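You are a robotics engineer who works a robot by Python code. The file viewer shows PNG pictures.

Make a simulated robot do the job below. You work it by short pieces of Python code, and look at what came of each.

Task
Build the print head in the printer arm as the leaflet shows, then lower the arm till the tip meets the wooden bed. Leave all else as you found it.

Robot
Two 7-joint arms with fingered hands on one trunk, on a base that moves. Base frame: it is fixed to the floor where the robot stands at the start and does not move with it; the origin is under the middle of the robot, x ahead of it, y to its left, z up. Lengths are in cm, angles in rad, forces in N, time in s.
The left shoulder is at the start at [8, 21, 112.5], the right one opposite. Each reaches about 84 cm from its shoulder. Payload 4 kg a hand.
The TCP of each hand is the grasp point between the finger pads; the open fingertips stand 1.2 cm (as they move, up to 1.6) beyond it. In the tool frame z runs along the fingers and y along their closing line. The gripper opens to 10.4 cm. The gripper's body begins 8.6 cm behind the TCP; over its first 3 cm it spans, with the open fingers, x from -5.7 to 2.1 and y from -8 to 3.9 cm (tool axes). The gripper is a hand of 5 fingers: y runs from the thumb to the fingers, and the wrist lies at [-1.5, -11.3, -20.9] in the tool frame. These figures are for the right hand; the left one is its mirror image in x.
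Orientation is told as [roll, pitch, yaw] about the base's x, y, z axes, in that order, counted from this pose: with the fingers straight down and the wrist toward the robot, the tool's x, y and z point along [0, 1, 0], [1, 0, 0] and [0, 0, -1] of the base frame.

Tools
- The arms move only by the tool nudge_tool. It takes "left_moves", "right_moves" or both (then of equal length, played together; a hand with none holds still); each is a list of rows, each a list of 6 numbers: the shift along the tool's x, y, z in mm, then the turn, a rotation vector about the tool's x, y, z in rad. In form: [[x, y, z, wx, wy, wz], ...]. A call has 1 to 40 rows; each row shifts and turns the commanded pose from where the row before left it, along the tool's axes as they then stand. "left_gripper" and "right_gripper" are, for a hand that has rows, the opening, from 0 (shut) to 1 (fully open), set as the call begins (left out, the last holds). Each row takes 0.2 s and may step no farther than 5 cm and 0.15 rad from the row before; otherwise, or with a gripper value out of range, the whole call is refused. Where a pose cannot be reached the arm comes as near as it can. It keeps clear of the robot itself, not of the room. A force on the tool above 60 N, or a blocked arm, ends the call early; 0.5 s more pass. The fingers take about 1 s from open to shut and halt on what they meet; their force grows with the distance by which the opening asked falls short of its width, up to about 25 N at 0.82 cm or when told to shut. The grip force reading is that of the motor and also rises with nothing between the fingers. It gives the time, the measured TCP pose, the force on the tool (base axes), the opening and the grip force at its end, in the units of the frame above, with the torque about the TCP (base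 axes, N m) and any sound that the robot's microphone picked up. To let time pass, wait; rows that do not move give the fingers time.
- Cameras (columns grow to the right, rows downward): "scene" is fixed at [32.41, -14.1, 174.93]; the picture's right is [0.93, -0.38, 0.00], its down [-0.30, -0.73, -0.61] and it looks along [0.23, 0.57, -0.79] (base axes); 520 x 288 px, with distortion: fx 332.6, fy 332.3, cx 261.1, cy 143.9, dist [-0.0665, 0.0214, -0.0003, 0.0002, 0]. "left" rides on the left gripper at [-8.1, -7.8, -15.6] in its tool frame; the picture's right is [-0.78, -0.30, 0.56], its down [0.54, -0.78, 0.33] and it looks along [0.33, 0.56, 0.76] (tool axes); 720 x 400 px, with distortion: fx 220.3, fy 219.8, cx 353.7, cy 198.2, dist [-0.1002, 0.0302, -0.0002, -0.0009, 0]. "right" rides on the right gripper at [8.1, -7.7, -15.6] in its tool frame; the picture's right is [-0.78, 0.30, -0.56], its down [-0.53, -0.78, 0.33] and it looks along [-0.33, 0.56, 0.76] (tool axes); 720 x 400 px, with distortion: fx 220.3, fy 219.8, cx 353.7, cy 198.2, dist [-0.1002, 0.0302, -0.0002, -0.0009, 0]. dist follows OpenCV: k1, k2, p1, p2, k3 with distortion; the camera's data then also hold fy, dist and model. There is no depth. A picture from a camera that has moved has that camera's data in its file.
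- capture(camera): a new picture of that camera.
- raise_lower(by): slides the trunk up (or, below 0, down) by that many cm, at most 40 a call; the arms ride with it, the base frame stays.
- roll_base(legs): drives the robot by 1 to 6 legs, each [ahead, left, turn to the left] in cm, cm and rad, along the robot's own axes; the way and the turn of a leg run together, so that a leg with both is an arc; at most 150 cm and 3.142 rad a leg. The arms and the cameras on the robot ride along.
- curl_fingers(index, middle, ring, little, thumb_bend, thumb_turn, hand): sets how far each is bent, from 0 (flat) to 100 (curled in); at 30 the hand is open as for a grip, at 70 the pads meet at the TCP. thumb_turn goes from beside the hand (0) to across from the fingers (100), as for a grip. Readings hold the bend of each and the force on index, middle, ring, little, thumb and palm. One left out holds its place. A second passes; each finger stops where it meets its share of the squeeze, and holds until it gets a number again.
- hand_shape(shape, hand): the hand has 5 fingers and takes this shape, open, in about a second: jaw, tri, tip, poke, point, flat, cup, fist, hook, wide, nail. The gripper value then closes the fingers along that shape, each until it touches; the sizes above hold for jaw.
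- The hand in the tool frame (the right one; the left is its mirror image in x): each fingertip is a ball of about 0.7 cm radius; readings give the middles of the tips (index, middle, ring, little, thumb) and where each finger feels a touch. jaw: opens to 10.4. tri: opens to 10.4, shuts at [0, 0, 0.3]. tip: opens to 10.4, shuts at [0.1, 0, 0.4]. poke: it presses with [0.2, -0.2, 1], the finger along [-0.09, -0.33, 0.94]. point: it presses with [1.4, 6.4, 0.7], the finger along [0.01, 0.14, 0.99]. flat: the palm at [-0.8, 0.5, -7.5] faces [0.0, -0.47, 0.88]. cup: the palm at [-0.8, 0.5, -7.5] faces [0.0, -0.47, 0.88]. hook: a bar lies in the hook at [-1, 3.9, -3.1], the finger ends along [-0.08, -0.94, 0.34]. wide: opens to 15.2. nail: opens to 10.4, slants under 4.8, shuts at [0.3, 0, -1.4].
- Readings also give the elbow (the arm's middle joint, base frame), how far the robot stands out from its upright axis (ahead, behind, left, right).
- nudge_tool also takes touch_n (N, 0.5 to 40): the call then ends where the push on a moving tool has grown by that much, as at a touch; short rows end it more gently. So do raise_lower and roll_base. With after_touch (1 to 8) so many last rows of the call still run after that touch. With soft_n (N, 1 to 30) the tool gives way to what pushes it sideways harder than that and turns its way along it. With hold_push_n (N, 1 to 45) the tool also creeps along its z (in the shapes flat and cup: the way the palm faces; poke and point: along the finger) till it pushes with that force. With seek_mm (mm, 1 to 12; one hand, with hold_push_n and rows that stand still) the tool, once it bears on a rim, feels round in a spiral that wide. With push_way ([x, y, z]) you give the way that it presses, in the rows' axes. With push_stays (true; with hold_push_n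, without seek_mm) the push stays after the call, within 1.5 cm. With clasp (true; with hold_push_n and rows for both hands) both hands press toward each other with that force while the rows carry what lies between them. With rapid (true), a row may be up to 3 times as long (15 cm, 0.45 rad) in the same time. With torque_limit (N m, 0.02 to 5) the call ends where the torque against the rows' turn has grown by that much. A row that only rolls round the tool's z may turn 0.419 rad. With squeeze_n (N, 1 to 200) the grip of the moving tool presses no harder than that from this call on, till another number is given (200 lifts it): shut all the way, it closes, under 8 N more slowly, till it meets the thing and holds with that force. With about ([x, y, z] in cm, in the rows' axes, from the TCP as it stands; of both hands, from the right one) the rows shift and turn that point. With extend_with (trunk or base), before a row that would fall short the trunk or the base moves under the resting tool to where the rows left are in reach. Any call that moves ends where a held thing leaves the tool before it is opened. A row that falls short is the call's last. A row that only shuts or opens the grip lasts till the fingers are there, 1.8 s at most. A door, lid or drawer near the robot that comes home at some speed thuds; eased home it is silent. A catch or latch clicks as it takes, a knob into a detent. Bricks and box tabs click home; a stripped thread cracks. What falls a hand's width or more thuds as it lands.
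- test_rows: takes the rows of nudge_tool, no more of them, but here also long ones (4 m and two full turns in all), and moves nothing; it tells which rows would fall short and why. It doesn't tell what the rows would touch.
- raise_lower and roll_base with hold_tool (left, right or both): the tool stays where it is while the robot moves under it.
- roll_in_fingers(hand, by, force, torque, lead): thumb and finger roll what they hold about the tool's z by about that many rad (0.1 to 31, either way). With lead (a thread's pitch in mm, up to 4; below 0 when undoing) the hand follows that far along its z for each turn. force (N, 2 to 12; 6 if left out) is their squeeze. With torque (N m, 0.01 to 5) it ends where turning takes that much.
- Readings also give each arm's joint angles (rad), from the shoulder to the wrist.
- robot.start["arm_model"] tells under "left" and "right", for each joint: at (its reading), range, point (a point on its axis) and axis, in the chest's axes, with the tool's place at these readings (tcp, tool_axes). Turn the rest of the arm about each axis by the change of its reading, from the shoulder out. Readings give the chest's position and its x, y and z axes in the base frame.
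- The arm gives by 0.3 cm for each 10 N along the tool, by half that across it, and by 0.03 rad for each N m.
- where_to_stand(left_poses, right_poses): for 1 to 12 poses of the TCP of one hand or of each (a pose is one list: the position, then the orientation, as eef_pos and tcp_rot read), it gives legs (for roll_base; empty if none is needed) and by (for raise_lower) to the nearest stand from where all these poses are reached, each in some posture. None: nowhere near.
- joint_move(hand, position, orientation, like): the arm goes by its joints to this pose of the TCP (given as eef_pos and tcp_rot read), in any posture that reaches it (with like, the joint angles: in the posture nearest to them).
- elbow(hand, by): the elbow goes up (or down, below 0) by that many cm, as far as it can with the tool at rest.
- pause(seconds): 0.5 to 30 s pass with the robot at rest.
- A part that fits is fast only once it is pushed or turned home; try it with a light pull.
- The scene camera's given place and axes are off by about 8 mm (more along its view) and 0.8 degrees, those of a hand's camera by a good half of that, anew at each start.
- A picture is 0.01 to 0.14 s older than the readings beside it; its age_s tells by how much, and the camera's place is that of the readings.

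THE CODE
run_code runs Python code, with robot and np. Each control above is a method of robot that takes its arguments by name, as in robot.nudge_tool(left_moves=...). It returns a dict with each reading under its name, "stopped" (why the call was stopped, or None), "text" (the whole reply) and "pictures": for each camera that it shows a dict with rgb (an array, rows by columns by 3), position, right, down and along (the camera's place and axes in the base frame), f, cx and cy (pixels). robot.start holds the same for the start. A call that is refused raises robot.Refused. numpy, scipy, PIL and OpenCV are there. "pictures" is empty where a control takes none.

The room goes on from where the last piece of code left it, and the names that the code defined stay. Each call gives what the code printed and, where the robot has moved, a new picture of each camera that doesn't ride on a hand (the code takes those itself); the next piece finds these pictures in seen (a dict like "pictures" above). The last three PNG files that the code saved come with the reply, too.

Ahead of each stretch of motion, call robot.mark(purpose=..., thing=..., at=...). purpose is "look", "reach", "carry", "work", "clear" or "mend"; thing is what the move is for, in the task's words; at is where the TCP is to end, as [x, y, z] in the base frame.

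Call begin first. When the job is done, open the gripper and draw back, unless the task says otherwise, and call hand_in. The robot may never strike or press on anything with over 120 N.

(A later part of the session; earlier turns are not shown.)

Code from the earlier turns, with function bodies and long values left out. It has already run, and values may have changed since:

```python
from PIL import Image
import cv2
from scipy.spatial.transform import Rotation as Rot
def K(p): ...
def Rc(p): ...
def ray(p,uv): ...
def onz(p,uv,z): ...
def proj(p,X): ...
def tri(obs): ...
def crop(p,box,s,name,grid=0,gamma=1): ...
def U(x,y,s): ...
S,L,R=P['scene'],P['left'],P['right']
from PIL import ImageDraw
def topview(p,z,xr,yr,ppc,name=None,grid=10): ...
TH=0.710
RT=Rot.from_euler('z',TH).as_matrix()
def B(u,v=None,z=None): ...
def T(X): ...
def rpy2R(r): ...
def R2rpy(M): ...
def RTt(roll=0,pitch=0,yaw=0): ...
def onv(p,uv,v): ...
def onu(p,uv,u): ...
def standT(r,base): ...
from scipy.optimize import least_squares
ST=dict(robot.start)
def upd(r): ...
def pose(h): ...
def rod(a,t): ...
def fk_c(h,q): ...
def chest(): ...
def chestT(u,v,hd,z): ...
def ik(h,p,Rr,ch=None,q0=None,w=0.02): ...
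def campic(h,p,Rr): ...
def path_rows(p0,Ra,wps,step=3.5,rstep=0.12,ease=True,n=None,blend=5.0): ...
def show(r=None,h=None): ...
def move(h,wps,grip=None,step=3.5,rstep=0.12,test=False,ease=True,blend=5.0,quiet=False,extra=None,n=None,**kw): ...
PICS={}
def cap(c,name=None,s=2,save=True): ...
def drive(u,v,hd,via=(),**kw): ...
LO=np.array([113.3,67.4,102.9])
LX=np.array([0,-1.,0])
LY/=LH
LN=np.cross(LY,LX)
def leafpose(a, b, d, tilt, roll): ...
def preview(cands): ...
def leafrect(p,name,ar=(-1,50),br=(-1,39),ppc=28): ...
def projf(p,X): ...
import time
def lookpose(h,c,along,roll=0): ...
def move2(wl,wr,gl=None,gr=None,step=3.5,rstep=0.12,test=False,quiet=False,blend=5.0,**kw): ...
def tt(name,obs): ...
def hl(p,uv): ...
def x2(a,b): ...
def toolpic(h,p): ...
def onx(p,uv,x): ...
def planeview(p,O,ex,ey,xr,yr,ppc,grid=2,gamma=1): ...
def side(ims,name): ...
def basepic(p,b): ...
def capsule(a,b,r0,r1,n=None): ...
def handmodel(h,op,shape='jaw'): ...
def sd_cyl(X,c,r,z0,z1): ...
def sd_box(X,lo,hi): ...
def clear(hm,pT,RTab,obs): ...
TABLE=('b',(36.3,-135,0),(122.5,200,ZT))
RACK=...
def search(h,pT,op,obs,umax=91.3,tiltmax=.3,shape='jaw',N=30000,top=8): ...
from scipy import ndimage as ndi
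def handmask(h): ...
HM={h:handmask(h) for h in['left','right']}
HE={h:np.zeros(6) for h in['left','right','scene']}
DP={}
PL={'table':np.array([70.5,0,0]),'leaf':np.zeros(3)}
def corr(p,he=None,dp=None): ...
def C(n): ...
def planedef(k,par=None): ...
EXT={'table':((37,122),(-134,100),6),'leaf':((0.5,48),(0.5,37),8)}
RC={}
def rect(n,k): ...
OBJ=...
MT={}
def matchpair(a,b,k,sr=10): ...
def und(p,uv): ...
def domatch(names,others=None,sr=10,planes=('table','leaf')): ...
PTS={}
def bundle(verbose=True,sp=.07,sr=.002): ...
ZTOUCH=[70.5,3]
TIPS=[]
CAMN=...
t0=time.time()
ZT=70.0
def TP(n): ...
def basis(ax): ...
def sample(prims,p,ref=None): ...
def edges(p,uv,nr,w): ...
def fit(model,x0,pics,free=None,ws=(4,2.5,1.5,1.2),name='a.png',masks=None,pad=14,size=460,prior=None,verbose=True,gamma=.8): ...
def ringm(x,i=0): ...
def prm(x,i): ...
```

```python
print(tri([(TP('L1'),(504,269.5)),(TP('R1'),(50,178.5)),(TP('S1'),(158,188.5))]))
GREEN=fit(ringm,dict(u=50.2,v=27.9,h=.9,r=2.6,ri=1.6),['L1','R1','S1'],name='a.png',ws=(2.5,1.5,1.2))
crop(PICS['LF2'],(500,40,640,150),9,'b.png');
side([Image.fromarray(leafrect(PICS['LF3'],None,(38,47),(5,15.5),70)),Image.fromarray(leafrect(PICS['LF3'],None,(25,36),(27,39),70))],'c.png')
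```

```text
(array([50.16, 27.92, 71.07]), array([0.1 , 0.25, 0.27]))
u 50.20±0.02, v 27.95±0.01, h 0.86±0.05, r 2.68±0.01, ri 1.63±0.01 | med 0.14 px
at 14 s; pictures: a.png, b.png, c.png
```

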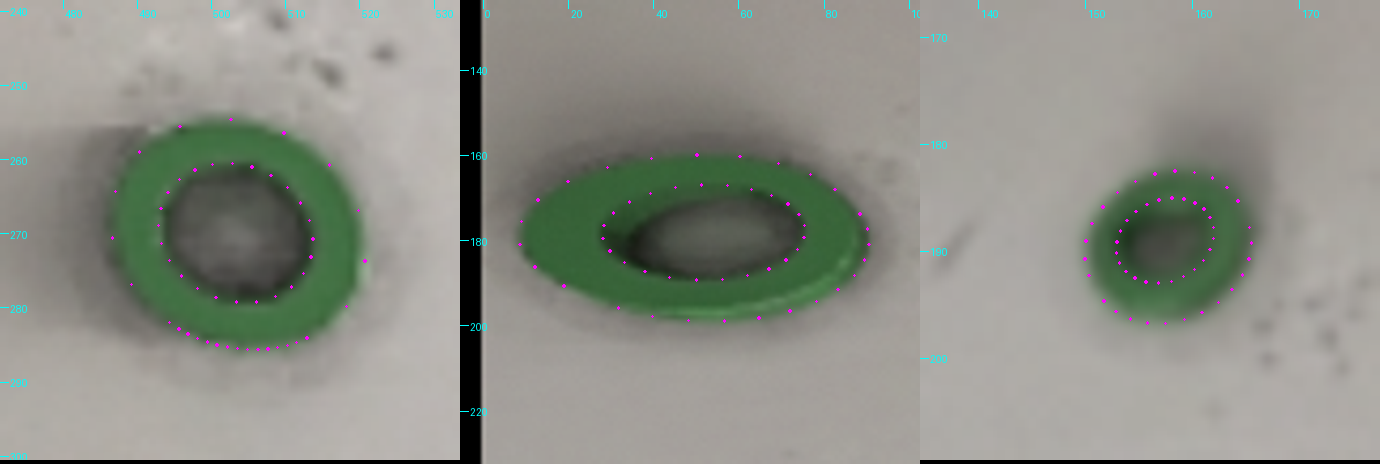

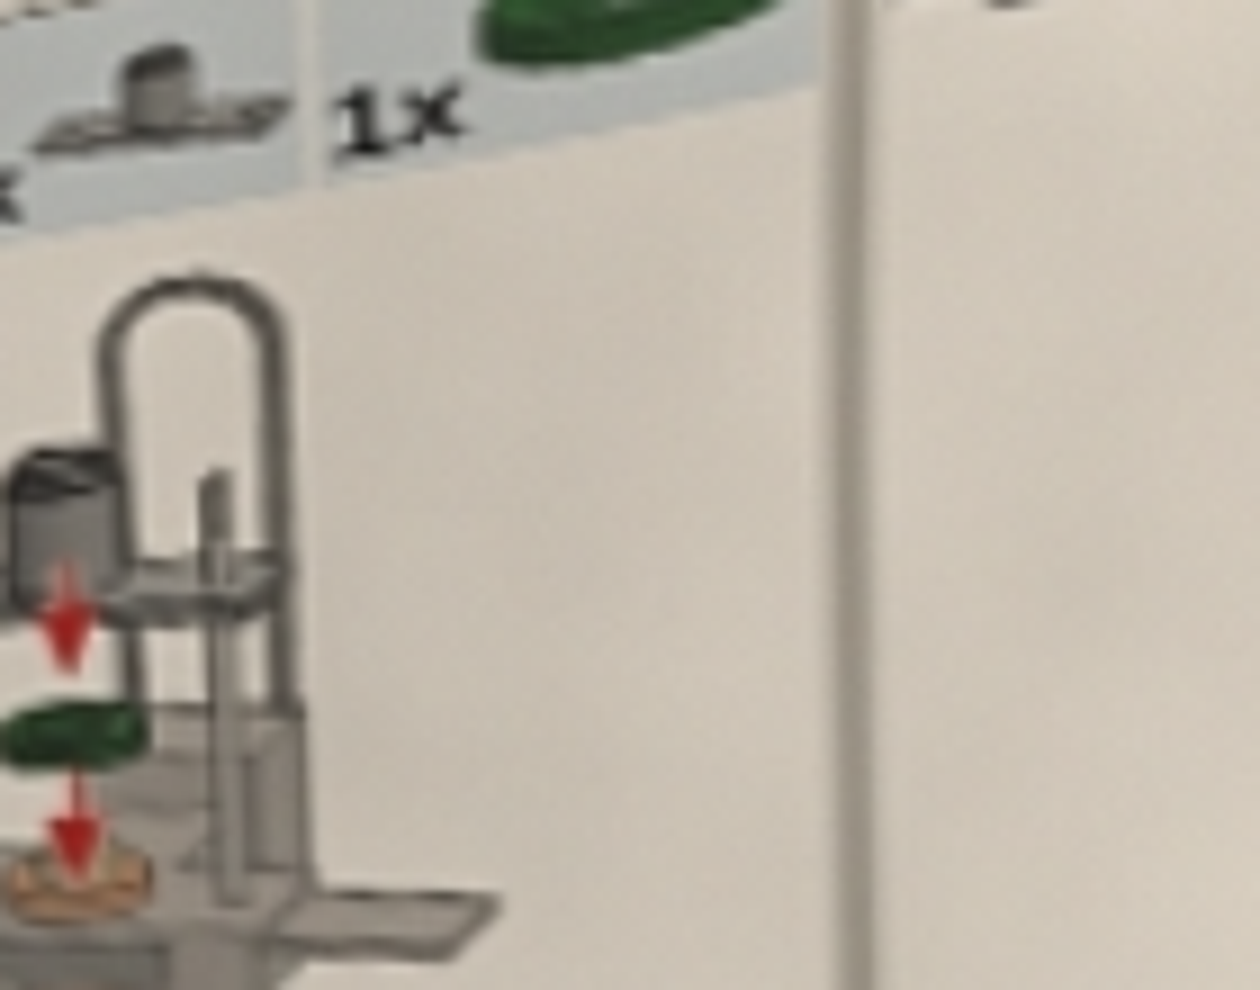

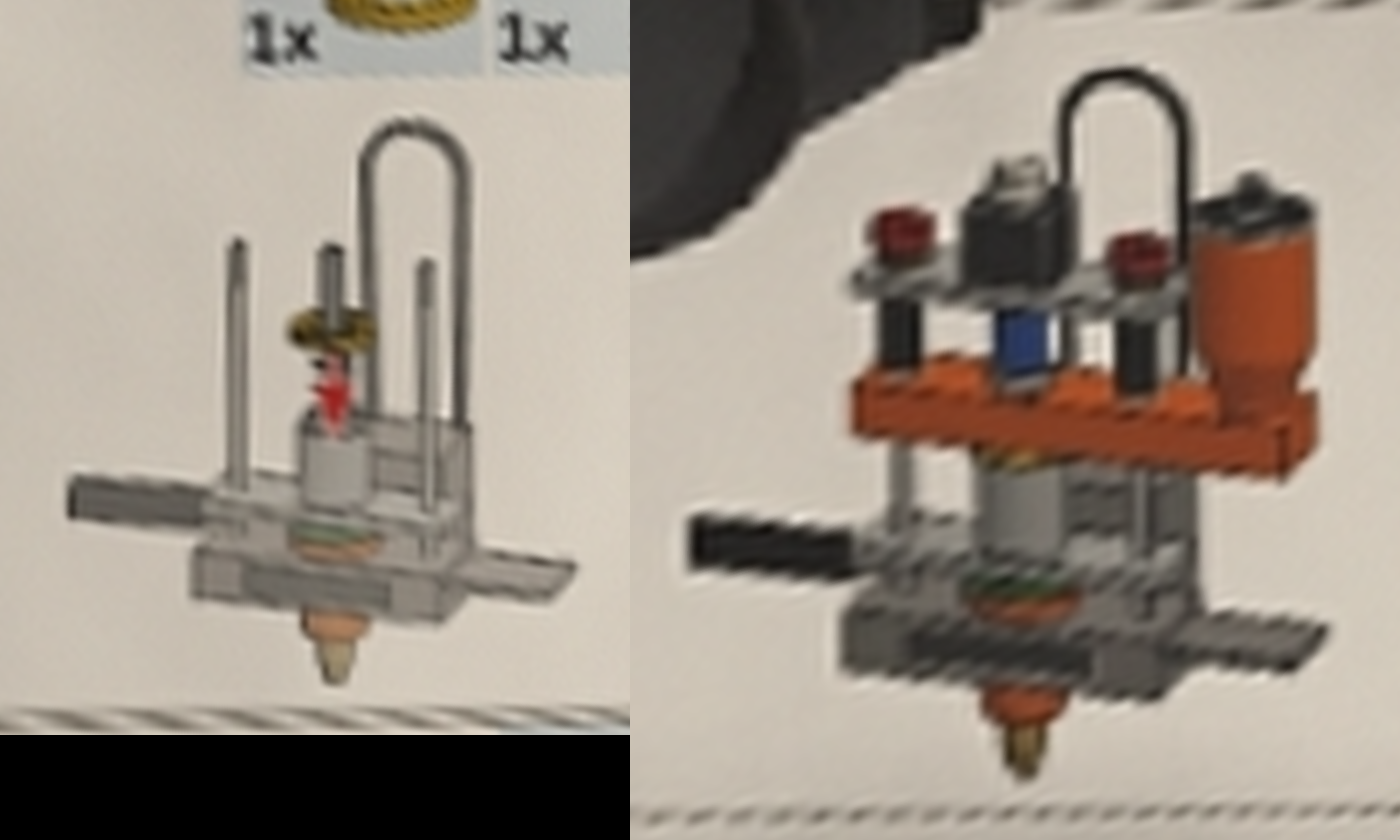

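```python
def mark(purpose,thing,at): robot.mark(purpose=purpose,thing=thing,at=[round(float(a),1) for a in B(at)])
def robotT(x,y,z):
    b=ST['robot x, y, heading'];return T(np.array([b[0],b[1],0])+Rot.from_euler('z',b[2]).apply([x,y,z]))
def hdg(): return ST['robot x, y, heading'][2]-TH
def tips(h):
    p,Rr=pose(h);return T(p+np.array(ST[h+'_fingertips'])@Rr.T)
Rg=RTt(0.1,0,-0.3)
g=np.array([GREEN['u'],GREEN['v'],71.2])-T(Rg@[0.25,0,0])*[1,1,0]
mark("reach","green ring",g)
upd(robot.hand_shape(shape='tri',hand='left'));print(ST['left_fingertips'],ST['left_opening'])
wl=[(g+[2,0,10],Rg),(g+[0,0,4],Rg)]
wr=[(robotT(31,-16,82),None),(robotT(36,-18,92),RTt(0,-0.15,hdg()+0.4))]
move2(wl,wr,test=True)
move2(wl,wr,gl=0.66)
print(ST['left_fingertips'])
cap('left','L3');cap('right','R3')
```

```text
[[-0.88, 5.69, 0.45], [0.95, 5.79, 0.45], [2.5, -0.73, -5.35], [3.72, -0.86, -5.58], [0.0, -5.91, 0.14]] 9.74
11 right hand would fall short: row 8, 9, 10, 11 (row 8: the arm would meet the robot's body; short by 1.3 cm and 0.017 rad; another posture of the arm reaches the last pose; with extend_with the robot looks for a place from which the rows are in reach)
left fingertips at the last pose, as now bent (base frame): [[25.4, 55.2, 74.7], [24.8, 56.9, 74.8], [18.3, 55.1, 80.8], [17.7, 56.0, 81.4], [14.2, 51.3, 74.9]]
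right fingertips at the last pose, as now bent (base frame): [[27.1, 9.8, 92.6], [27.9, 8.3, 92.5], [28.6, 6.7, 92.9], [28.7, 5.1, 94.8], [16.8, 4.6, 91.0]]
left T [52.42 27.77 80.69] rpyT [0.105, 0.002, -0.291] F [ 0.22 -0.98  0.2 ] open 7.07 ff [0.0, 0.0, 0.0, 0.0, 0.0, 0.1] q [0.665, -0.103, -0.4, 2.281, -0.202, -1.552, 0.037] elb [19.68 39.85 82.77]
right T [19.36 -5.75 84.53] rpyT [0.007, -0.112, -0.447] F [0.35 0.1  0.7 ] open 10.37 ff [0.0, 0.0, 0.0, 0.0, 0.0, 0.0] q [-1.45, -0.902, 1.023, 2.522, 0.312, -1.229, 0.674] elb [-21.43  -8.52  94.44]
 t 17.9 base [ 5.29 27.83] -0.702 chest z 112.56
   right hand out of reach, approached as far as the arm can : row 8 (row 8: the arm would meet the robot's body; short by 1.2 cm and 0.017 rad)
   left joints allow a turn about the tool's z of : [1.222, -0.873]
   right joints allow a turn about the tool's z of : [0.0, -1.571]
[[-0.88, 4.21, 0.45], [0.88, 4.17, 0.4], [2.48, -0.74, -5.63], [3.7, -0.82, -6.2], [-0.1, -4.17, 0.25]]
at 18 s; pictures: scene, L3.png, R3.png
```

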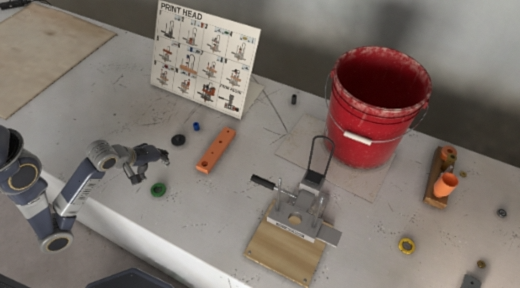

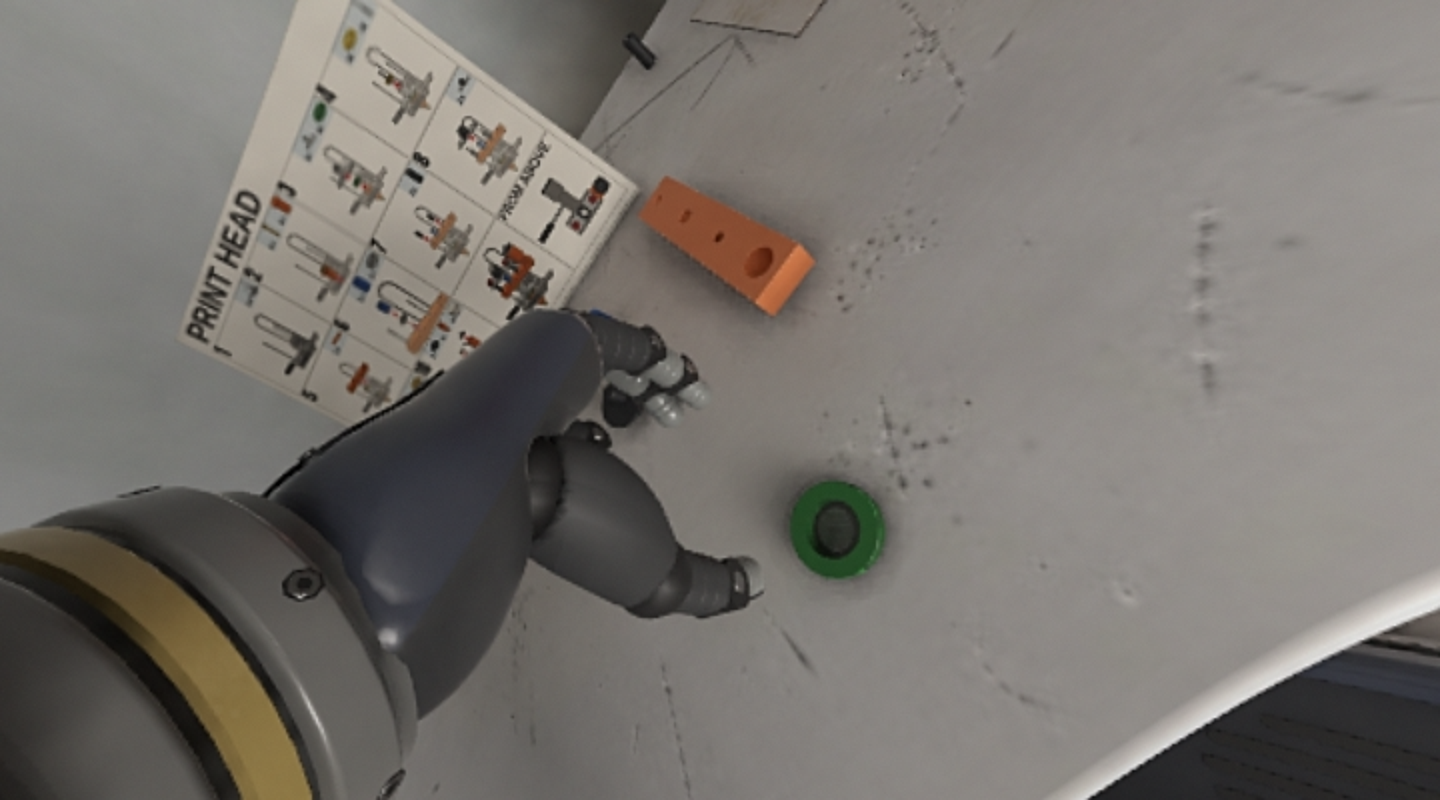

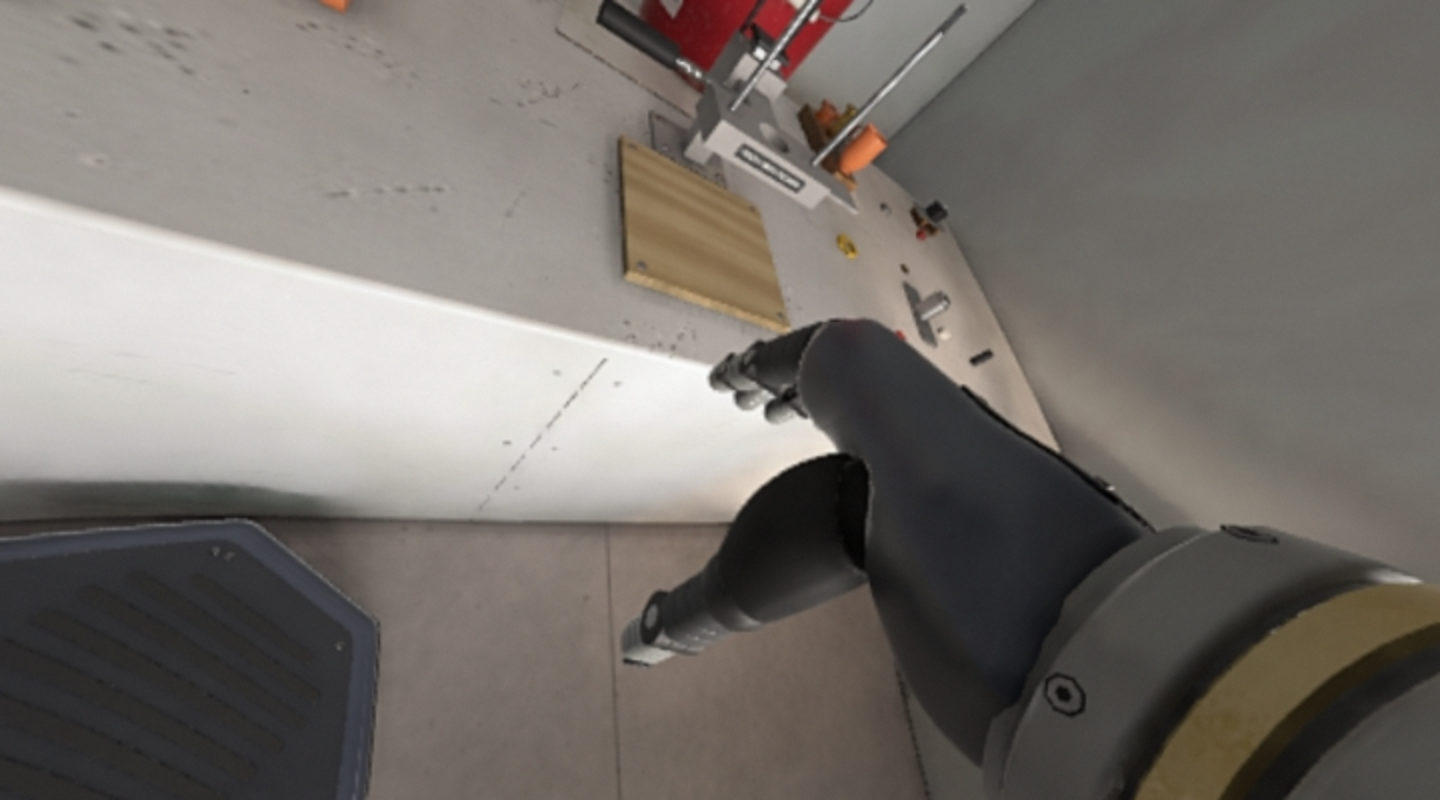

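```python
class Short(Exception): pass
def guard(**kw):
    t=robot.test_rows(**{k:v[:40] for k,v in kw.items()})['text']
    if 'fall short' in t: raise Short(t[:700])
def move(h,wps,grip=None,step=3.5,rstep=0.12,test=False,ease=True,blend=5.0,quiet=False,extra=None,n=None,force=False,start=None,**kw):
    p0,Ra=start or pose(h);rows,_=path_rows(p0,Ra,[(B(w[0]),w[1]) for w in wps],step,rstep,ease,n=n,blend=blend)
    if extra: rows+=extra
    if test: print(len(rows),robot.test_rows(**{h+'_moves':rows[:40]})['text'][:600]);return
    if not force: guard(**{h+'_moves':rows})
    if grip is not None: kw[h+'_gripper']=grip
    while rows:
        r=upd(robot.nudge_tool(**{h+'_moves':rows[:40]},**kw));rows=rows[40:]
        if r['stopped']: break
    if not quiet: show(r,h)
    return r
def move2(wl,wr,gl=None,gr=None,step=3.5,rstep=0.12,test=False,quiet=False,blend=5.0,force=False,**kw):
    W={'left':[(B(w[0]),w[1]) for w in wl],'right':[(B(w[0]),w[1]) for w in wr]}
    n=max(len(path_rows(*pose(h),W[h],step,rstep)[0]) for h in W)
    rows={h:path_rows(*pose(h),W[h],step,rstep,n=n,blend=blend)[0] for h in W}
    if test: print(n,robot.test_rows(left_moves=rows['left'][:40],right_moves=rows['right'][:40])['text'][:700]);return
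    if not force: guard(left_moves=rows['left'],right_moves=rows['right'])
    if gl is not None: kw['left_gripper']=gl
    if gr is not None: kw['right_gripper']=gr
    for i in range(0,n,40):
        r=upd(robot.nudge_tool(left_moves=rows['left'][i:i+40],right_moves=rows['right'][i:i+40],**kw))
        if r['stopped']: break
    if not quiet: show(r)
    return r
def show(r=None,h=None):
    r=r or ST
    if r.get('stopped'): print('STOPPED:',r['stopped'])
    for hh in ([h] if h else ['left','right']):
        p,Rr=pose(hh);print(hh,T(p),'rpy',np.round(R2rpy(RT.T@Rr),3).tolist(),'F',T(ST[hh+'_force']).round(1),'open',ST[hh+'_opening'],'ff',ST[hh+'_finger forces'],'q',np.round(ST[hh+'_joint angles'],2).tolist(),'elb',T(ST[hh+'_elbow']).round())
    b=ST['robot x, y, heading'];print(' t',ST['time_s'],'base',T([b[0],b[1],0])[:2],round(b[2]-TH,3),'chest z',ST['chest position'][2])
    known=set(robot.start.keys())
    for k in r:
        if k not in known and 'joints allow' not in k: print('  ',k,':',r[k])
def cap(c,name=None,s=2,save=True):
    p=robot.capture(camera=c)['pictures'][c];p['cam']=c
    if c!='scene': p['tool']=pose(c);p['tips']=np.array(ST[c+'_fingertips'])
    if name:
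        PICS[name]=p
        if save:
            im=Image.fromarray(p['rgb']);im.resize((int(im.width*s),int(im.height*s)),Image.BICUBIC).save(name+'.png')
    return p
for n,p in PICS.items(): p['cam']={'L':'left','R':'right','S':'scene'}[n[0]]
domatch(['L3','R3']);bundle()
GREEN=fit(ringm,GREEN,['L1','R1','L3'],name='a.png',ws=(2.5,1.5,1.2))
g=np.array([GREEN['u'],GREEN['v'],71.2])
wl=[(g+[0,0,1.6],Rg)]
wr=[(robotT(43,-20,87),RTt(0,-0.15,hdg()+0.3))]
move2(wl,wr,test=True)
```

```text
left t [0.21 0.21 0.33] +- [0.09 0.09 0.14] r(mrad) [2.73 2.42 5.17] +- [1.31 1.5  1.47]
right t [ 0.54 -0.14  0.78] +- [0.16 0.12 0.13] r(mrad) [ 1.57 -3.35  1.15] +- [1.96 2.31 1.89]
scene t [-0.04 -0.05  0.15] +- [0.25 0.28 0.23] r(mrad) [-9.89  0.3  -0.74] +- [2.13 1.9  1.55]
table z 69.92 +- 0.15 leaf [ 1.17  0.   -0.  ] rms 0.25 n 1792 pose noise [0.03 0.05 0.03] [0.99 0.41 1.03]
u 50.25±0.02, v 27.93±0.01, h 0.86±0.05, r 2.69±0.01, ri 1.63±0.01 | med 0.18 px
5 every row is in reach
left fingertips at the last pose, as now bent (base frame): [[24.2, 55.0, 72.5], [23.5, 56.6, 72.7], [18.6, 55.6, 78.8], [18.1, 56.6, 79.5], [16.1, 52.5, 72.7]]
right fingertips at the last pose, as now bent (base frame): [[34.3, 7.3, 87.6], [35.0, 5.7, 87.5], [35.4, 4.1, 87.9], [35.4, 2.5, 89.8], [23.5, 3.2, 85.9]]
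at 18 s; pictures: scene, a.png
```

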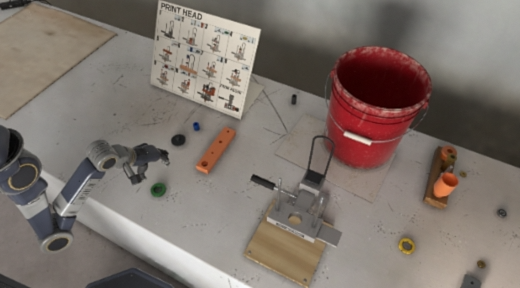

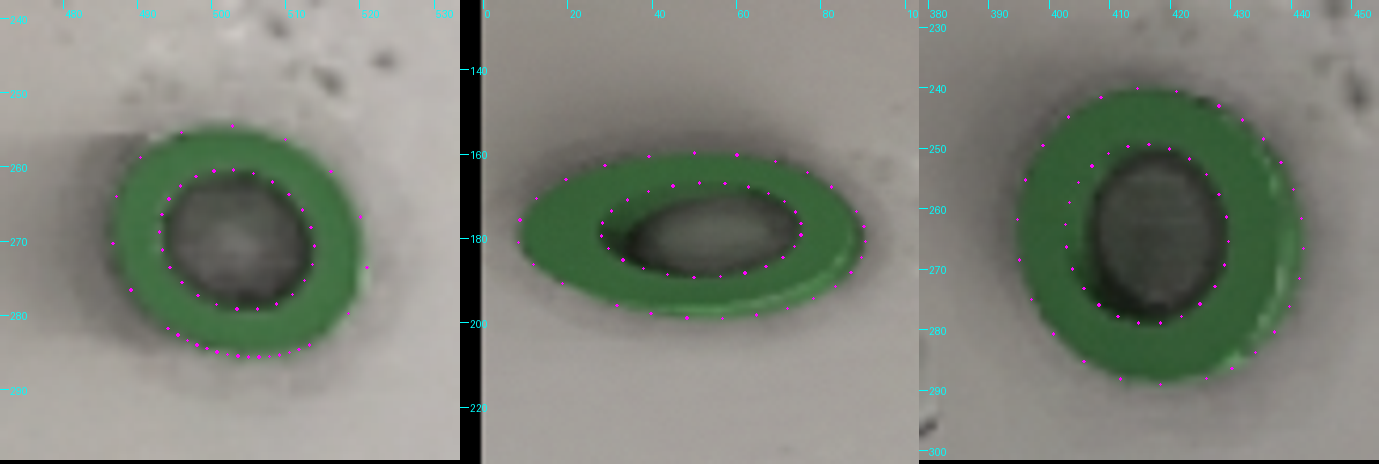

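```python
mark("reach","green ring",g)
move2(wl,wr,quiet=True)
r=move('left',[(g+[0,0,-0.5],Rg)],step=0.25,ease=False,touch_n=2.5)
print(tips('left'));print(r['text'][:300])
p=cap('left','L4',save=False);crop(p,(250,130,470,330),4,'a.png')
```

```text
STOPPED: stopped in row 9 (left hand): the force on the tool changed by as much as was asked; the commanded pose now lies on the row's line, as far along as the tool got
left [50.44 27.89 71.23] rpy [0.1, -0.001, -0.308] F [ 0.7 -0.2  1. ] open 7.03 ff [1.2, 0.1, 0.0, 0.0, 0.1, 0.0] q [0.69, -0.4, -0.34, 2.11, -0.22, -1.08, -0.01] elb [11. 40. 86.]
 t 22.2 base [ 5.29 27.83] -0.702 chest z 112.49
   left_touch : [[-1.35, 4.58, 1.19], None, None, None, None]
   stopped in row 9 (left hand) : the force on the tool changed by as much as was asked; the commanded pose now lies on the row's line, as far along as the tool got
[[54.13 25.89 70.71]
 [54.69 27.5  70.92]
 [50.31 29.93 77.08]
 [50.58 31.06 77.77]
 [46.44 29.09 70.97]]
time_s: 22.2
left_eef_pos: [20.07, 54.03, 71.23]
left_tcp_rot: [0.1, -0.001, 0.402]
left_force: [0.7, 0.3, 1.0]
left_moment: [-0.01, -0.05, 0.02]
left_opening: 7.03
left_finger_force: 0.0
left_shape: tri
left_bend: [43.0, 43.0, 95.0, 96.0, 43.0, 99.0]
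left_finger forces: [1.2, 0.1, 0.0, 0.0, 0.1, 0.
at 22 s; pictures: scene, a.png
```

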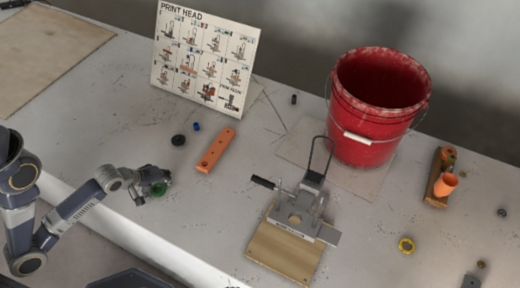

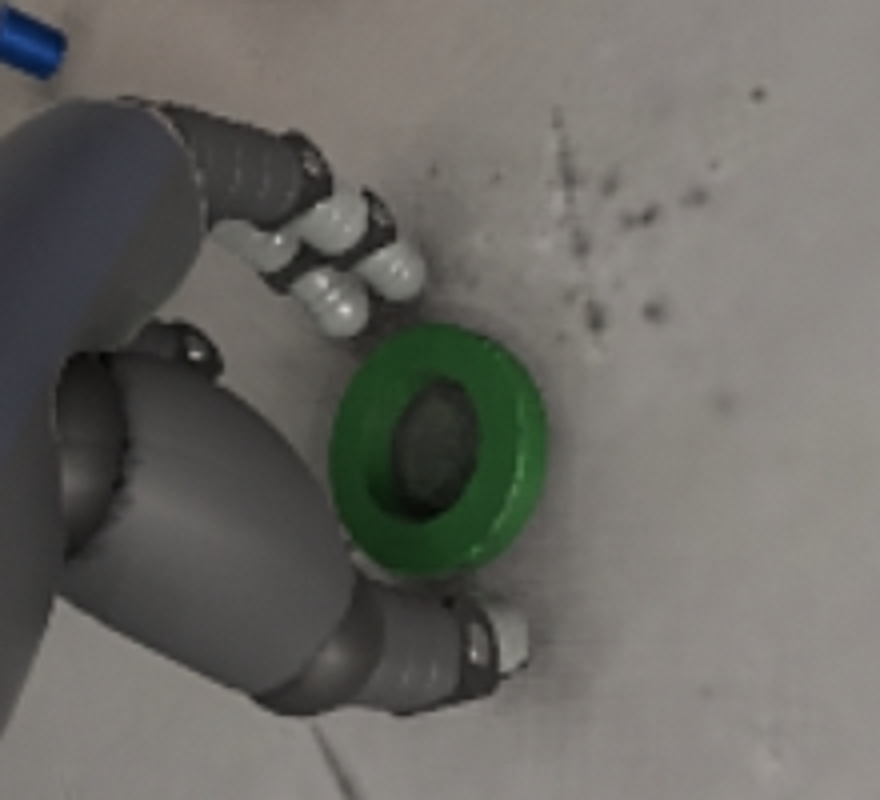

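```python
ZTOUCH=[69.95,0.08];ZT=69.97
Z6=[0.]*6
def grip(h,val,sq=None,n=1,**kw):
    if sq is not None: kw['squeeze_n']=sq
    r=upd(robot.nudge_tool(**{h+'_moves':[Z6]*n,h+'_gripper':val},**kw));show(r,h);print('   tips',ST[h+'_fingertips']);return r
Rg=RTt(0.09,-0.022,-0.305);p0=T(pose('left')[0])
mark("carry","green ring",g)
move('left',[(p0+[-0.1,0,-0.1],Rg)],grip=0.0,squeeze_n=12,n=2,extra=[Z6]*3);print(ST['left_fingertips'])
p=cap('left','L5',save=False)
p0=T(pose('left')[0])
move('left',[(p0+[0,0,3],Rg)],step=1.0);print(ST['left_fingertips'])
q=cap('left','L6',save=False);side([crop(p,(290,170,420,320),4,'/tmp/x.jpg'),crop(q,(290,170,420,320),4,'/tmp/x.jpg')],'a.png')
```

```text
left [50.26 27.96 71.28] rpy [0.091, -0.021, -0.301] F [-1.1 -0.   1.2] open 4.52 ff [4.5, 3.8, 0.1, 0.0, 9.6, 0.0] q [0.56, -0.41, -0.24, 2.12, -0.22, -1.05, 0.05] elb [11. 41. 86.]
 t 24.1 base [ 5.29 27.83] -0.702 chest z 112.47
   left_mean force : [-0.35, -0.14, 1.22]
   left_touch : [[-0.8, 2.22, 0.32], [0.78, 2.27, 0.37], None, None, [-0.1, -3.13, 0.39]]
   right_mean force : [-0.14, -0.28, 0.24]
[[-0.84, 2.72, 0.46], [0.85, 2.82, 0.31], [2.53, -0.73, -5.81], [3.67, -0.8, -6.35], [-0.03, -3.45, 0.35]]
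left [50.31 27.88 74.22] rpy [0.093, -0.02, -0.307] F [-0.2  0.4 -0.5] open 4.41 ff [6.8, 5.5, 0.0, 0.1, 12.1, 0.0] q [0.55, -0.38, -0.26, 2.2, -0.21, -1.17, 0.04] elb [12. 41. 85.]
 t 25.4 base [ 5.29 27.83] -0.702 chest z 112.47
   left_touch : [[-0.81, 2.17, 0.4], [0.86, 2.33, 0.41], None, None, [-0.02, -2.94, 0.22]]
[[-0.84, 2.72, 0.46], [0.95, 2.74, 0.38], [2.53, -0.48, -6.5], [3.7, -0.59, -7.01], [-0.04, -3.41, 0.23]]
at 25 s; pictures: scene, a.png
```

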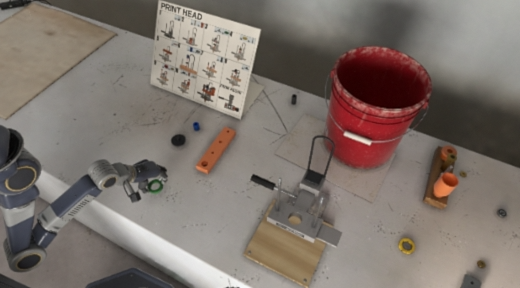

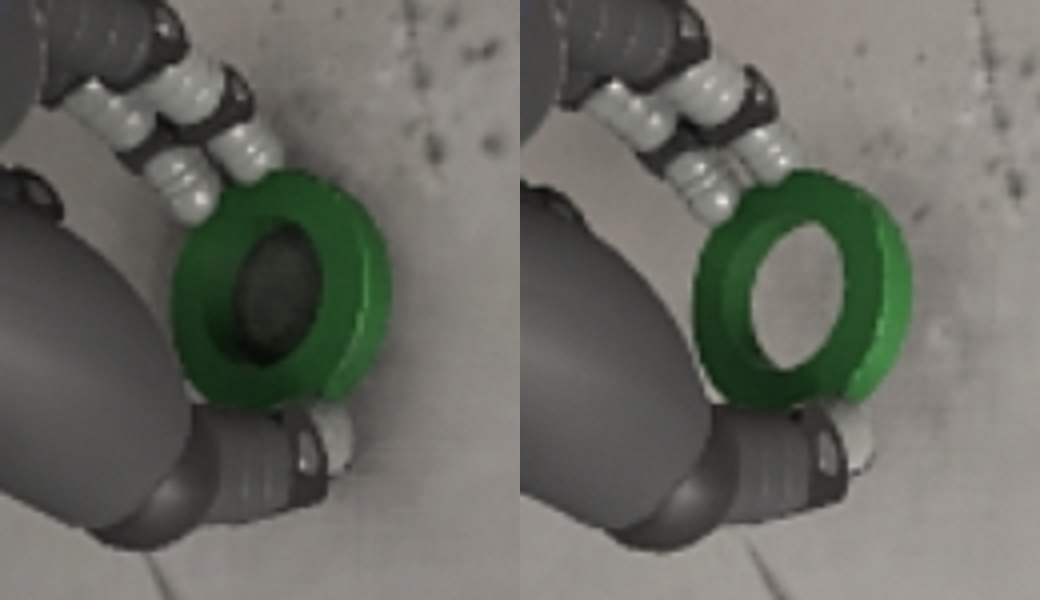

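```python
def sweep(u,v,hd,via=()):
    b=ST['robot x, y, heading'];cur=np.r_[T([b[0],b[1],0])[:2],hdg()];pts=[]
    for h in['left','right']:
        p,Rr=pose(h);hm=handmodel(h,ST[h+'_opening']);X=T(p+hm[:,:3]@Rr.T);pts.append(np.c_[X,hm[:,3]]);e=T(ST[h+'_elbow']);w=T(p+Rr@[0,-11.3,-20.9]);pts.append(np.array(capsule(e,w,6,4.5,6)))
    pts=np.concatenate(pts);loc=Rot.from_euler('z',-cur[2]).apply(pts[:,:3]-[cur[0],cur[1],0]);best={};us=[]
    for tg in list(via)+[(u,v,hd)]:
        dh=tg[2]-cur[2];d=Rot.from_euler('z',-cur[2]).apply([tg[0]-cur[0],tg[1]-cur[1],0])[:2]
        Am=lambda a:np.array([[np.sin(a),-(1-np.cos(a))],[1-np.cos(a),np.sin(a)]])/a if abs(a)>1e-5 else np.eye(2)
        vel=np.linalg.solve(Am(dh),d)
        for t in np.linspace(0,1,40):
            c=cur[:2]+Rot.from_euler('z',cur[2]).apply(np.r_[Am(dh*t)@vel*t,0])[:2];X=Rot.from_euler('z',cur[2]+dh*t).apply(loc)+[c[0],c[1],0];us.append(c[0])
            for n,o in WORLD.items():
                dd=((sd_cyl(X,*o[1:]) if o[0]=='c' else sd_box(X,*o[1:]))-pts[:,3]).min();best[n]=min(best.get(n,99),dd)
        cur=np.array(tg,float)
    print('base u range %.1f..%.1f'%(min(us),max(us)),{k:round(float(v),1) for k,v in best.items() if v<12});return min(best.values()),max(us)
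WORLD={'table':('b',(36.1,-135,0),(122.5,200,ZT)),'rodL':('c',(56.9,-15.5),.4,84,102.5),'rodR':('c',(56.9,-27.1),.4,84,102.5),'arm':('b',(53.5,-28.8,81),(60.3,-13.8,83.9)),'tab':('b',(53.5,-35.5,82.5),(60,-28.8,83.9)),'beam':('b',(60,-23.5,81),(68,-19,85)),'block':('b',(67,-24.5,70),(76,-18,93)),'cable':('b',(69,-26,90),(76,-16.5,110)),'lever':('b',(63.7,-19,81.3),(66.3,-2.8,83.8)),'bed':('b',(43.8,-32.2,70),(66,-10,71.6)),'bucket':('c',(108,-21.5),15,70,102),'leaflet':('b',(94,18,70),(122,68,103)),'wall':('b',(-200,-200,0),(200,-144,250))}
mark("carry","green ring",robotT(40,22,90))
move('left',[(robotT(40,22,90),RTt(0.09,-0.02,hdg()-0.15))])
print(sweep(6.5,-48,0.85))
```

```text
left [50.06 18.74 89.89] rpy [0.091, -0.028, -0.853] F [-0.9 -0.6 -0.1] open 4.4 ff [6.7, 5.5, 0.0, 0.0, 11.9, 0.1] q [0.42, 0.34, -0.32, 2.32, 0.19, -1.95, -0.12] elb [33. 37. 83.]
 t 27.2 base [ 5.28 27.82] -0.702 chest z 112.47
   left_touch : [[-0.8, 2.19, 0.43], [0.8, 2.29, 0.42], None, None, [-0.11, -2.95, 0.32]]
base u range -9.6..6.5 {'table': 7.8, 'rodL': 7.6, 'rodR': 0.0, 'arm': 3.0, 'tab': 4.2, 'beam': 5.4, 'block': 10.0, 'cable': 12.0, 'lever': 10.7}
(np.float64(0.042171774981579535), np.float64(6.4999999999999964))
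at 27 s; pictures: scene
```

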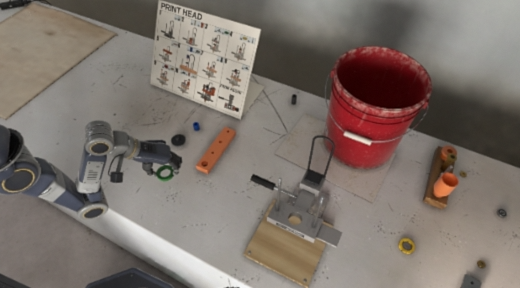

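```python
chA=chestT(6.5,-48,0.85,112.5);q=None
for pT,rp in [((58,-62,90),(-.3,0,1.0)),((72,-62,86),(-.55,0,1.3)),((84,-61.3,78),(-.75,0,1.57)),((91.5,-61.3,72.5),(-.75,0,1.57)),((77,-61.3,72.5),(-.75,0,1.57))]:
    q,e,el,wr=ik('right',B(pT),RTt(*rp),chA,q0=q if q is not None else [0.6,.3,.3,1.8,0,-1.5,0]);print(pT,q,round(e,2),el,wr)
def atstand(pT,Rr,stand):
    """pose now that becomes (pT,Rr) after driving to stand"""
    loc=Rot.from_euler('z',-stand[2]).apply(np.array(pT,float)-[stand[0],stand[1],0]);return robotT(*loc),Rot.from_euler('z',hdg()-stand[2]).as_matrix()@Rr
w=atstand((58,-62,90),RTt(-.3,0,1.0),(6.5,-48,.85));print(w[0])
move('right',[w],test=True)
```

```text
(58, -62, 90) [ 1.8   0.43 -0.43  2.18  0.91 -2.   -0.98] 0.0 [ 33.19 -65.35  84.43] [ 47.87 -68.98 110.43]
(72, -62, 86) [ 1.66  0.54 -0.51  1.73  0.9  -1.58 -1.47] 0.0 [ 36.47 -66.76  85.82] [ 59.66 -70.35 104.62]
(84, -61.3, 78) [ 1.46  0.7  -0.46  1.06  1.13 -1.24 -2.13] 0.0 [ 41.87 -67.07  88.42] [ 70.83 -72.64  94.33]
(91.5, -61.3, 72.5) [ 1.23  0.99 -0.34  0.35  1.28 -1.04 -2.5 ] 0.0 [ 49.63 -65.58  94.39] [ 78.33 -72.64  88.82]
(77, -61.3, 72.5) [ 1.5   0.43 -0.33  1.25  1.02 -1.3  -2.26] 0.0 [ 35.68 -63.05  84.38] [ 63.83 -72.64  88.82]
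[ -7.75 -23.93  90.  ]
12 every row is in reach
right fingertips at the last pose, as now bent (base frame): [[15.5, -21.8, 89.5], [15.9, -23.5, 89.9], [16.1, -24.9, 90.8], [16.0, -25.8, 93.0], [4.0, -24.2, 89.8]]
at 27 s; pictures: scene
```

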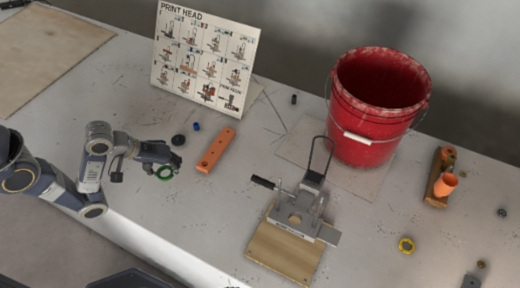

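```python
SA=(6.5,-47,.85)
w=atstand((64,-62,89),RTt(-.35,0,0.9),SA)
mark("reach","rack with the sleeve",(64,-62,89))
move('right',[w],grip=0.65)
c,um=sweep(*SA)
assert c>4
drive(*SA)
cap('left','L7');cap('right','R4')
```

```text
right [ -8.7  -30.17  89.  ] rpy [-0.347, -0.001, -0.646] F [0.7 0.6 0.2] open 6.96 ff [0.1, 0.0, 0.1, 0.0, 0.0, 0.1] q [-0.89, -0.9, 1.9, 2.03, 1.11, -1.38, -0.65] elb [-26.   4.  93.]
 t 30.2 base [ 5.29 27.83] -0.702 chest z 112.44
   left_touch : [[-0.76, 2.23, 0.37], [0.72, 2.38, 0.4], None, None, [-0.15, -2.87, 0.28]]
base u range -9.4..6.5 {'table': 7.9}
left [16.21 -2.65 89.93] rpy [0.089, -0.027, 0.674] F [0.5 0.4 0.1] open 4.35 ff [6.5, 5.5, 0.0, 0.1, 11.8, 0.0] q [0.42, 0.34, -0.32, 2.31, 0.19, -1.95, -0.12] elb [ -3. -19.  84.]
right [ 62.3  -63.55  89.02] rpy [-0.35, 0.003, 0.879] F [-0.6  0.4 -0.2] open 6.96 ff [0.1, 0.0, 0.1, 0.0, 0.0, 0.1] q [-0.89, -0.9, 1.9, 2.03, 1.11, -1.38, -0.64] elb [ 27. -79.  93.]
 t 34.8 base [  5.1  -46.61] 0.821 chest z 112.46
   left_touch : [[-0.78, 2.32, 0.43], [0.8, 2.27, 0.32], None, None, [-0.02, -2.85, 0.32]]
   cut short : leg 1
at 35 s; pictures: scene, L7.png, R4.png
```

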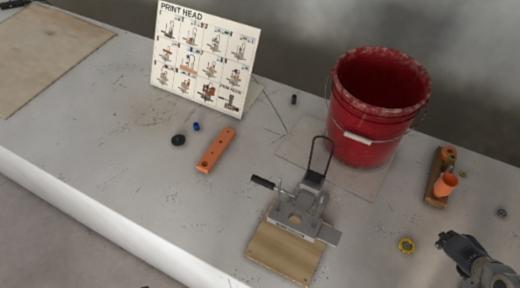

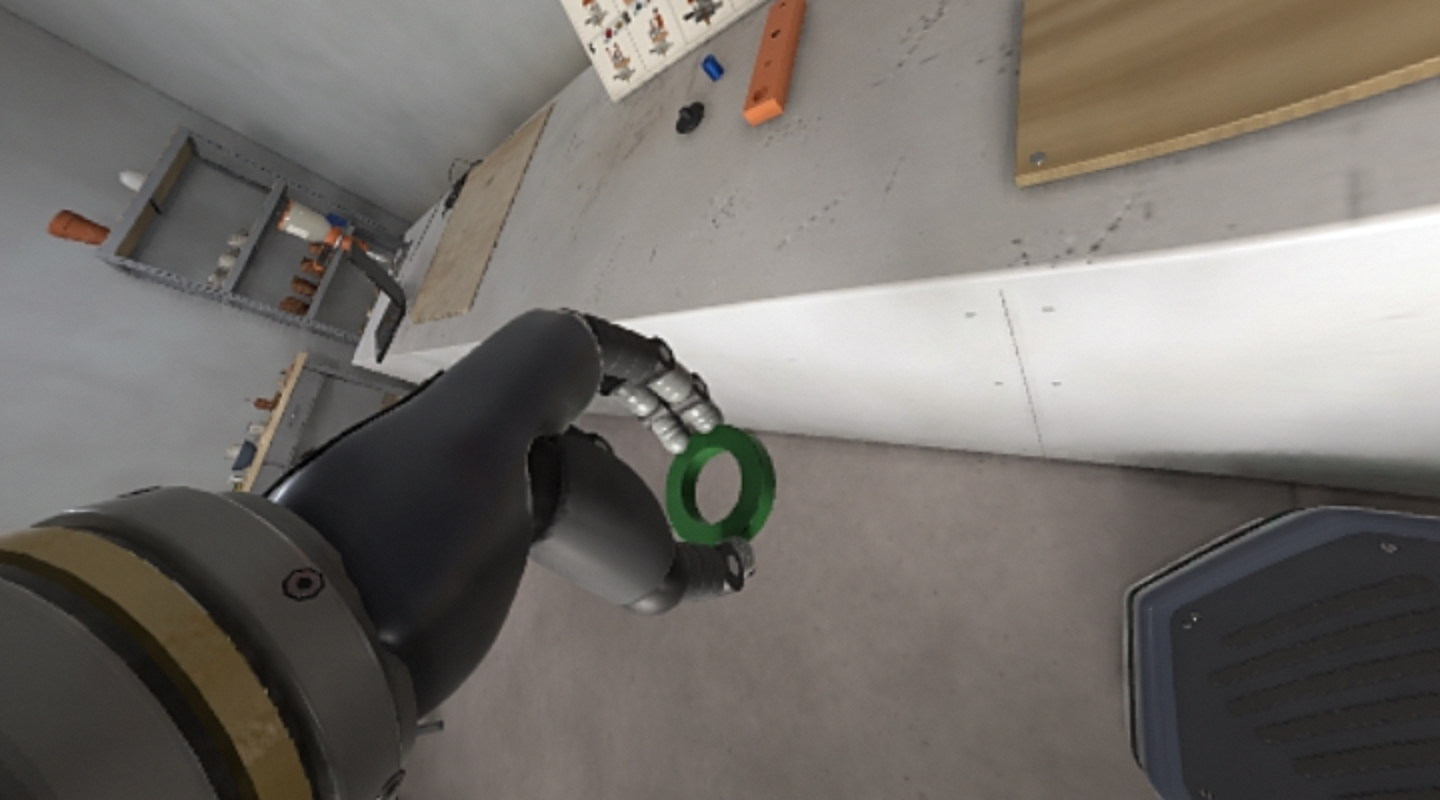

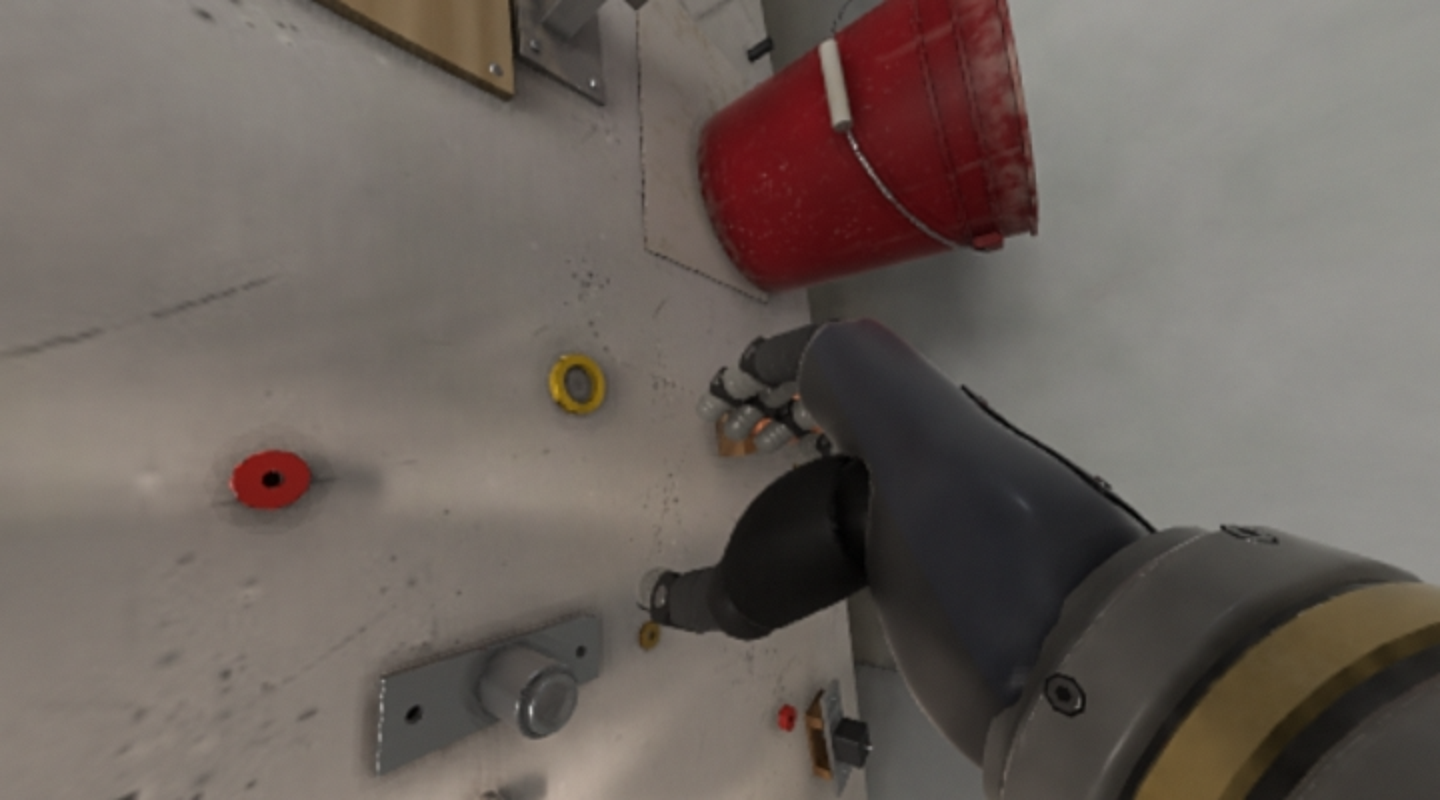

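```python
t=ST['text'];print(t[:200]);print('...');print(t[t.find('trunk travel'):])
domatch(['L7','R4','L4']);bundle()
```

```text
time_s: 34.8
left_eef_pos: [14.02, 8.55, 89.93]
left_tcp_rot: [0.089, -0.027, 1.384]
left_force: [0.1, 0.6, 0.1]
left_moment: [0.01, -0.01, 0.01]
left_opening: 4.35
left_finger_force: 11.7
left_shape:
...
trunk travel left (down, up): [-49.9, 34.1]
robot x, y, heading: [34.25, -32.02, 1.531]
stands out: [46.6, 27.0, 30.1, 57.2]
chest position: [34.52, -32.37, 112.46]
chest axes: [[0.0405, 0.9992, -0.001], [-0.9992, 0.0405, 0.0001], [0.0001, 0.0009, 1.0]]
cut short: leg 1
left t [0.18 0.23 0.35] +- [0.06 0.06 0.08] r(mrad) [3.19 2.29 4.95] +- [1.02 1.05 1.04]
right t [ 0.48 -0.21  0.81] +- [0.12 0.09 0.1 ] r(mrad) [ 1.81 -4.08  1.  ] +- [1.7  2.1  1.71]
scene t [-0.1  -0.13  0.26] +- [0.21 0.24 0.14] r(mrad) [-9.98  0.46 -1.25] +- [1.91 1.62 0.98]
table z 69.94 +- 0.07 leaf [ 1.18  0.   -0.  ] rms 0.24 n 2588 pose noise [0.03 0.06 0.04] [0.94 0.5  0.99]
at 35 s; pictures: none, as the robot has not moved
```

```python
t0=time.time();res=[]
for v in [-110,-95,-80,-20,0,20,40,70]:
  for hand in ['left','right']:
    for uu in [104,106,108]:
        r=robot.where_to_stand(**{hand+'_poses':[list(B(uu,v,80))+list(R2rpy(RTt(0,-0.9,0)))]})
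        s=standT(r,ST['robot x, y, heading']);res.append((v,hand[0],uu,None if s is None else (s[0].tolist(),s[1],s[2])))
        if s is None: break
for r in res: print(r)
print(time.time()-t0)
L7=TP('L7');print('counter left end',onz(L7,U(353,360,2),70))
```

```text
(-110, 'l', 104, ([7.0, -99.6], -0.75, -30.0))
(-110, 'l', 106, None)
(-110, 'r', 104, ([7.0, -99.6], 0.82, -30.0))
(-110, 'r', 106, ([7.0, -99.6], 0.82, -30.0))
(-110, 'r', 108, ([7.0, -99.6], 0.82, -30.0))
(-95, 'l', 104, ([7.0, -99.6], -0.75, -30.0))
(-95, 'l', 106, ([7.0, -99.6], -0.75, -30.0))
(-95, 'l', 108, None)
(-95, 'r', 104, ([6.6, -89.0], 1.08, -30.0))
(-95, 'r', 106, ([6.6, -89.0], 1.08, -30.0))
(-95, 'r', 108, ([6.6, -89.0], 1.08, -30.0))
(-80, 'l', 104, ([6.6, -89.0], -0.75, -30.0))
(-80, 'l', 106, None)
(-80, 'r', 104, ([5.9, -67.8], 0.82, -30.0))
(-80, 'r', 106, ([5.9, -67.8], 0.82, -30.0))
(-80, 'r', 108, ([6.2, -78.4], 1.08, -30.0))
(-20, 'l', 104, None)
(-20, 'r', 104, ([4.3, -25.4], 1.08, -30.0))
(-20, 'r', 106, ([4.3, -25.4], 1.08, -30.0))
(-20, 'r', 108, None)
(0, 'l', 104, None)
(0, 'r', 104, ([3.6, -4.2], 1.08, -20.0))
(0, 'r', 106, None)
(20, 'l', 104, None)
(20, 'r', 104, ([2.8, 17.0], 1.08, -20.0))
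(20, 'r', 106, None)
(40, 'l', 104, None)
(40, 'r', 104, ([6.8, 54.3], 0.82, -30.0))
(40, 'r', 106, ([6.8, 54.3], 0.82, -30.0))
(40, 'r', 108, ([6.8, 54.3], 1.08, -30.0))
(70, 'l', 104, ([6.8, 54.3], -0.75, -30.0))
(70, 'l', 106, ([6.8, 54.3], -0.75, -30.0))
(70, 'l', 108, None)
(70, 'r', 104, ([6.4, 64.9], 1.08, -30.0))
(70, 'r', 106, ([6.4, 64.9], 1.08, -30.0))
(70, 'r', 108, ([6.4, 64.9], 1.08, -30.0))
16.722301959991455
counter left end [ 36.85 284.17  70.  ]
at 35 s; pictures: scene
```

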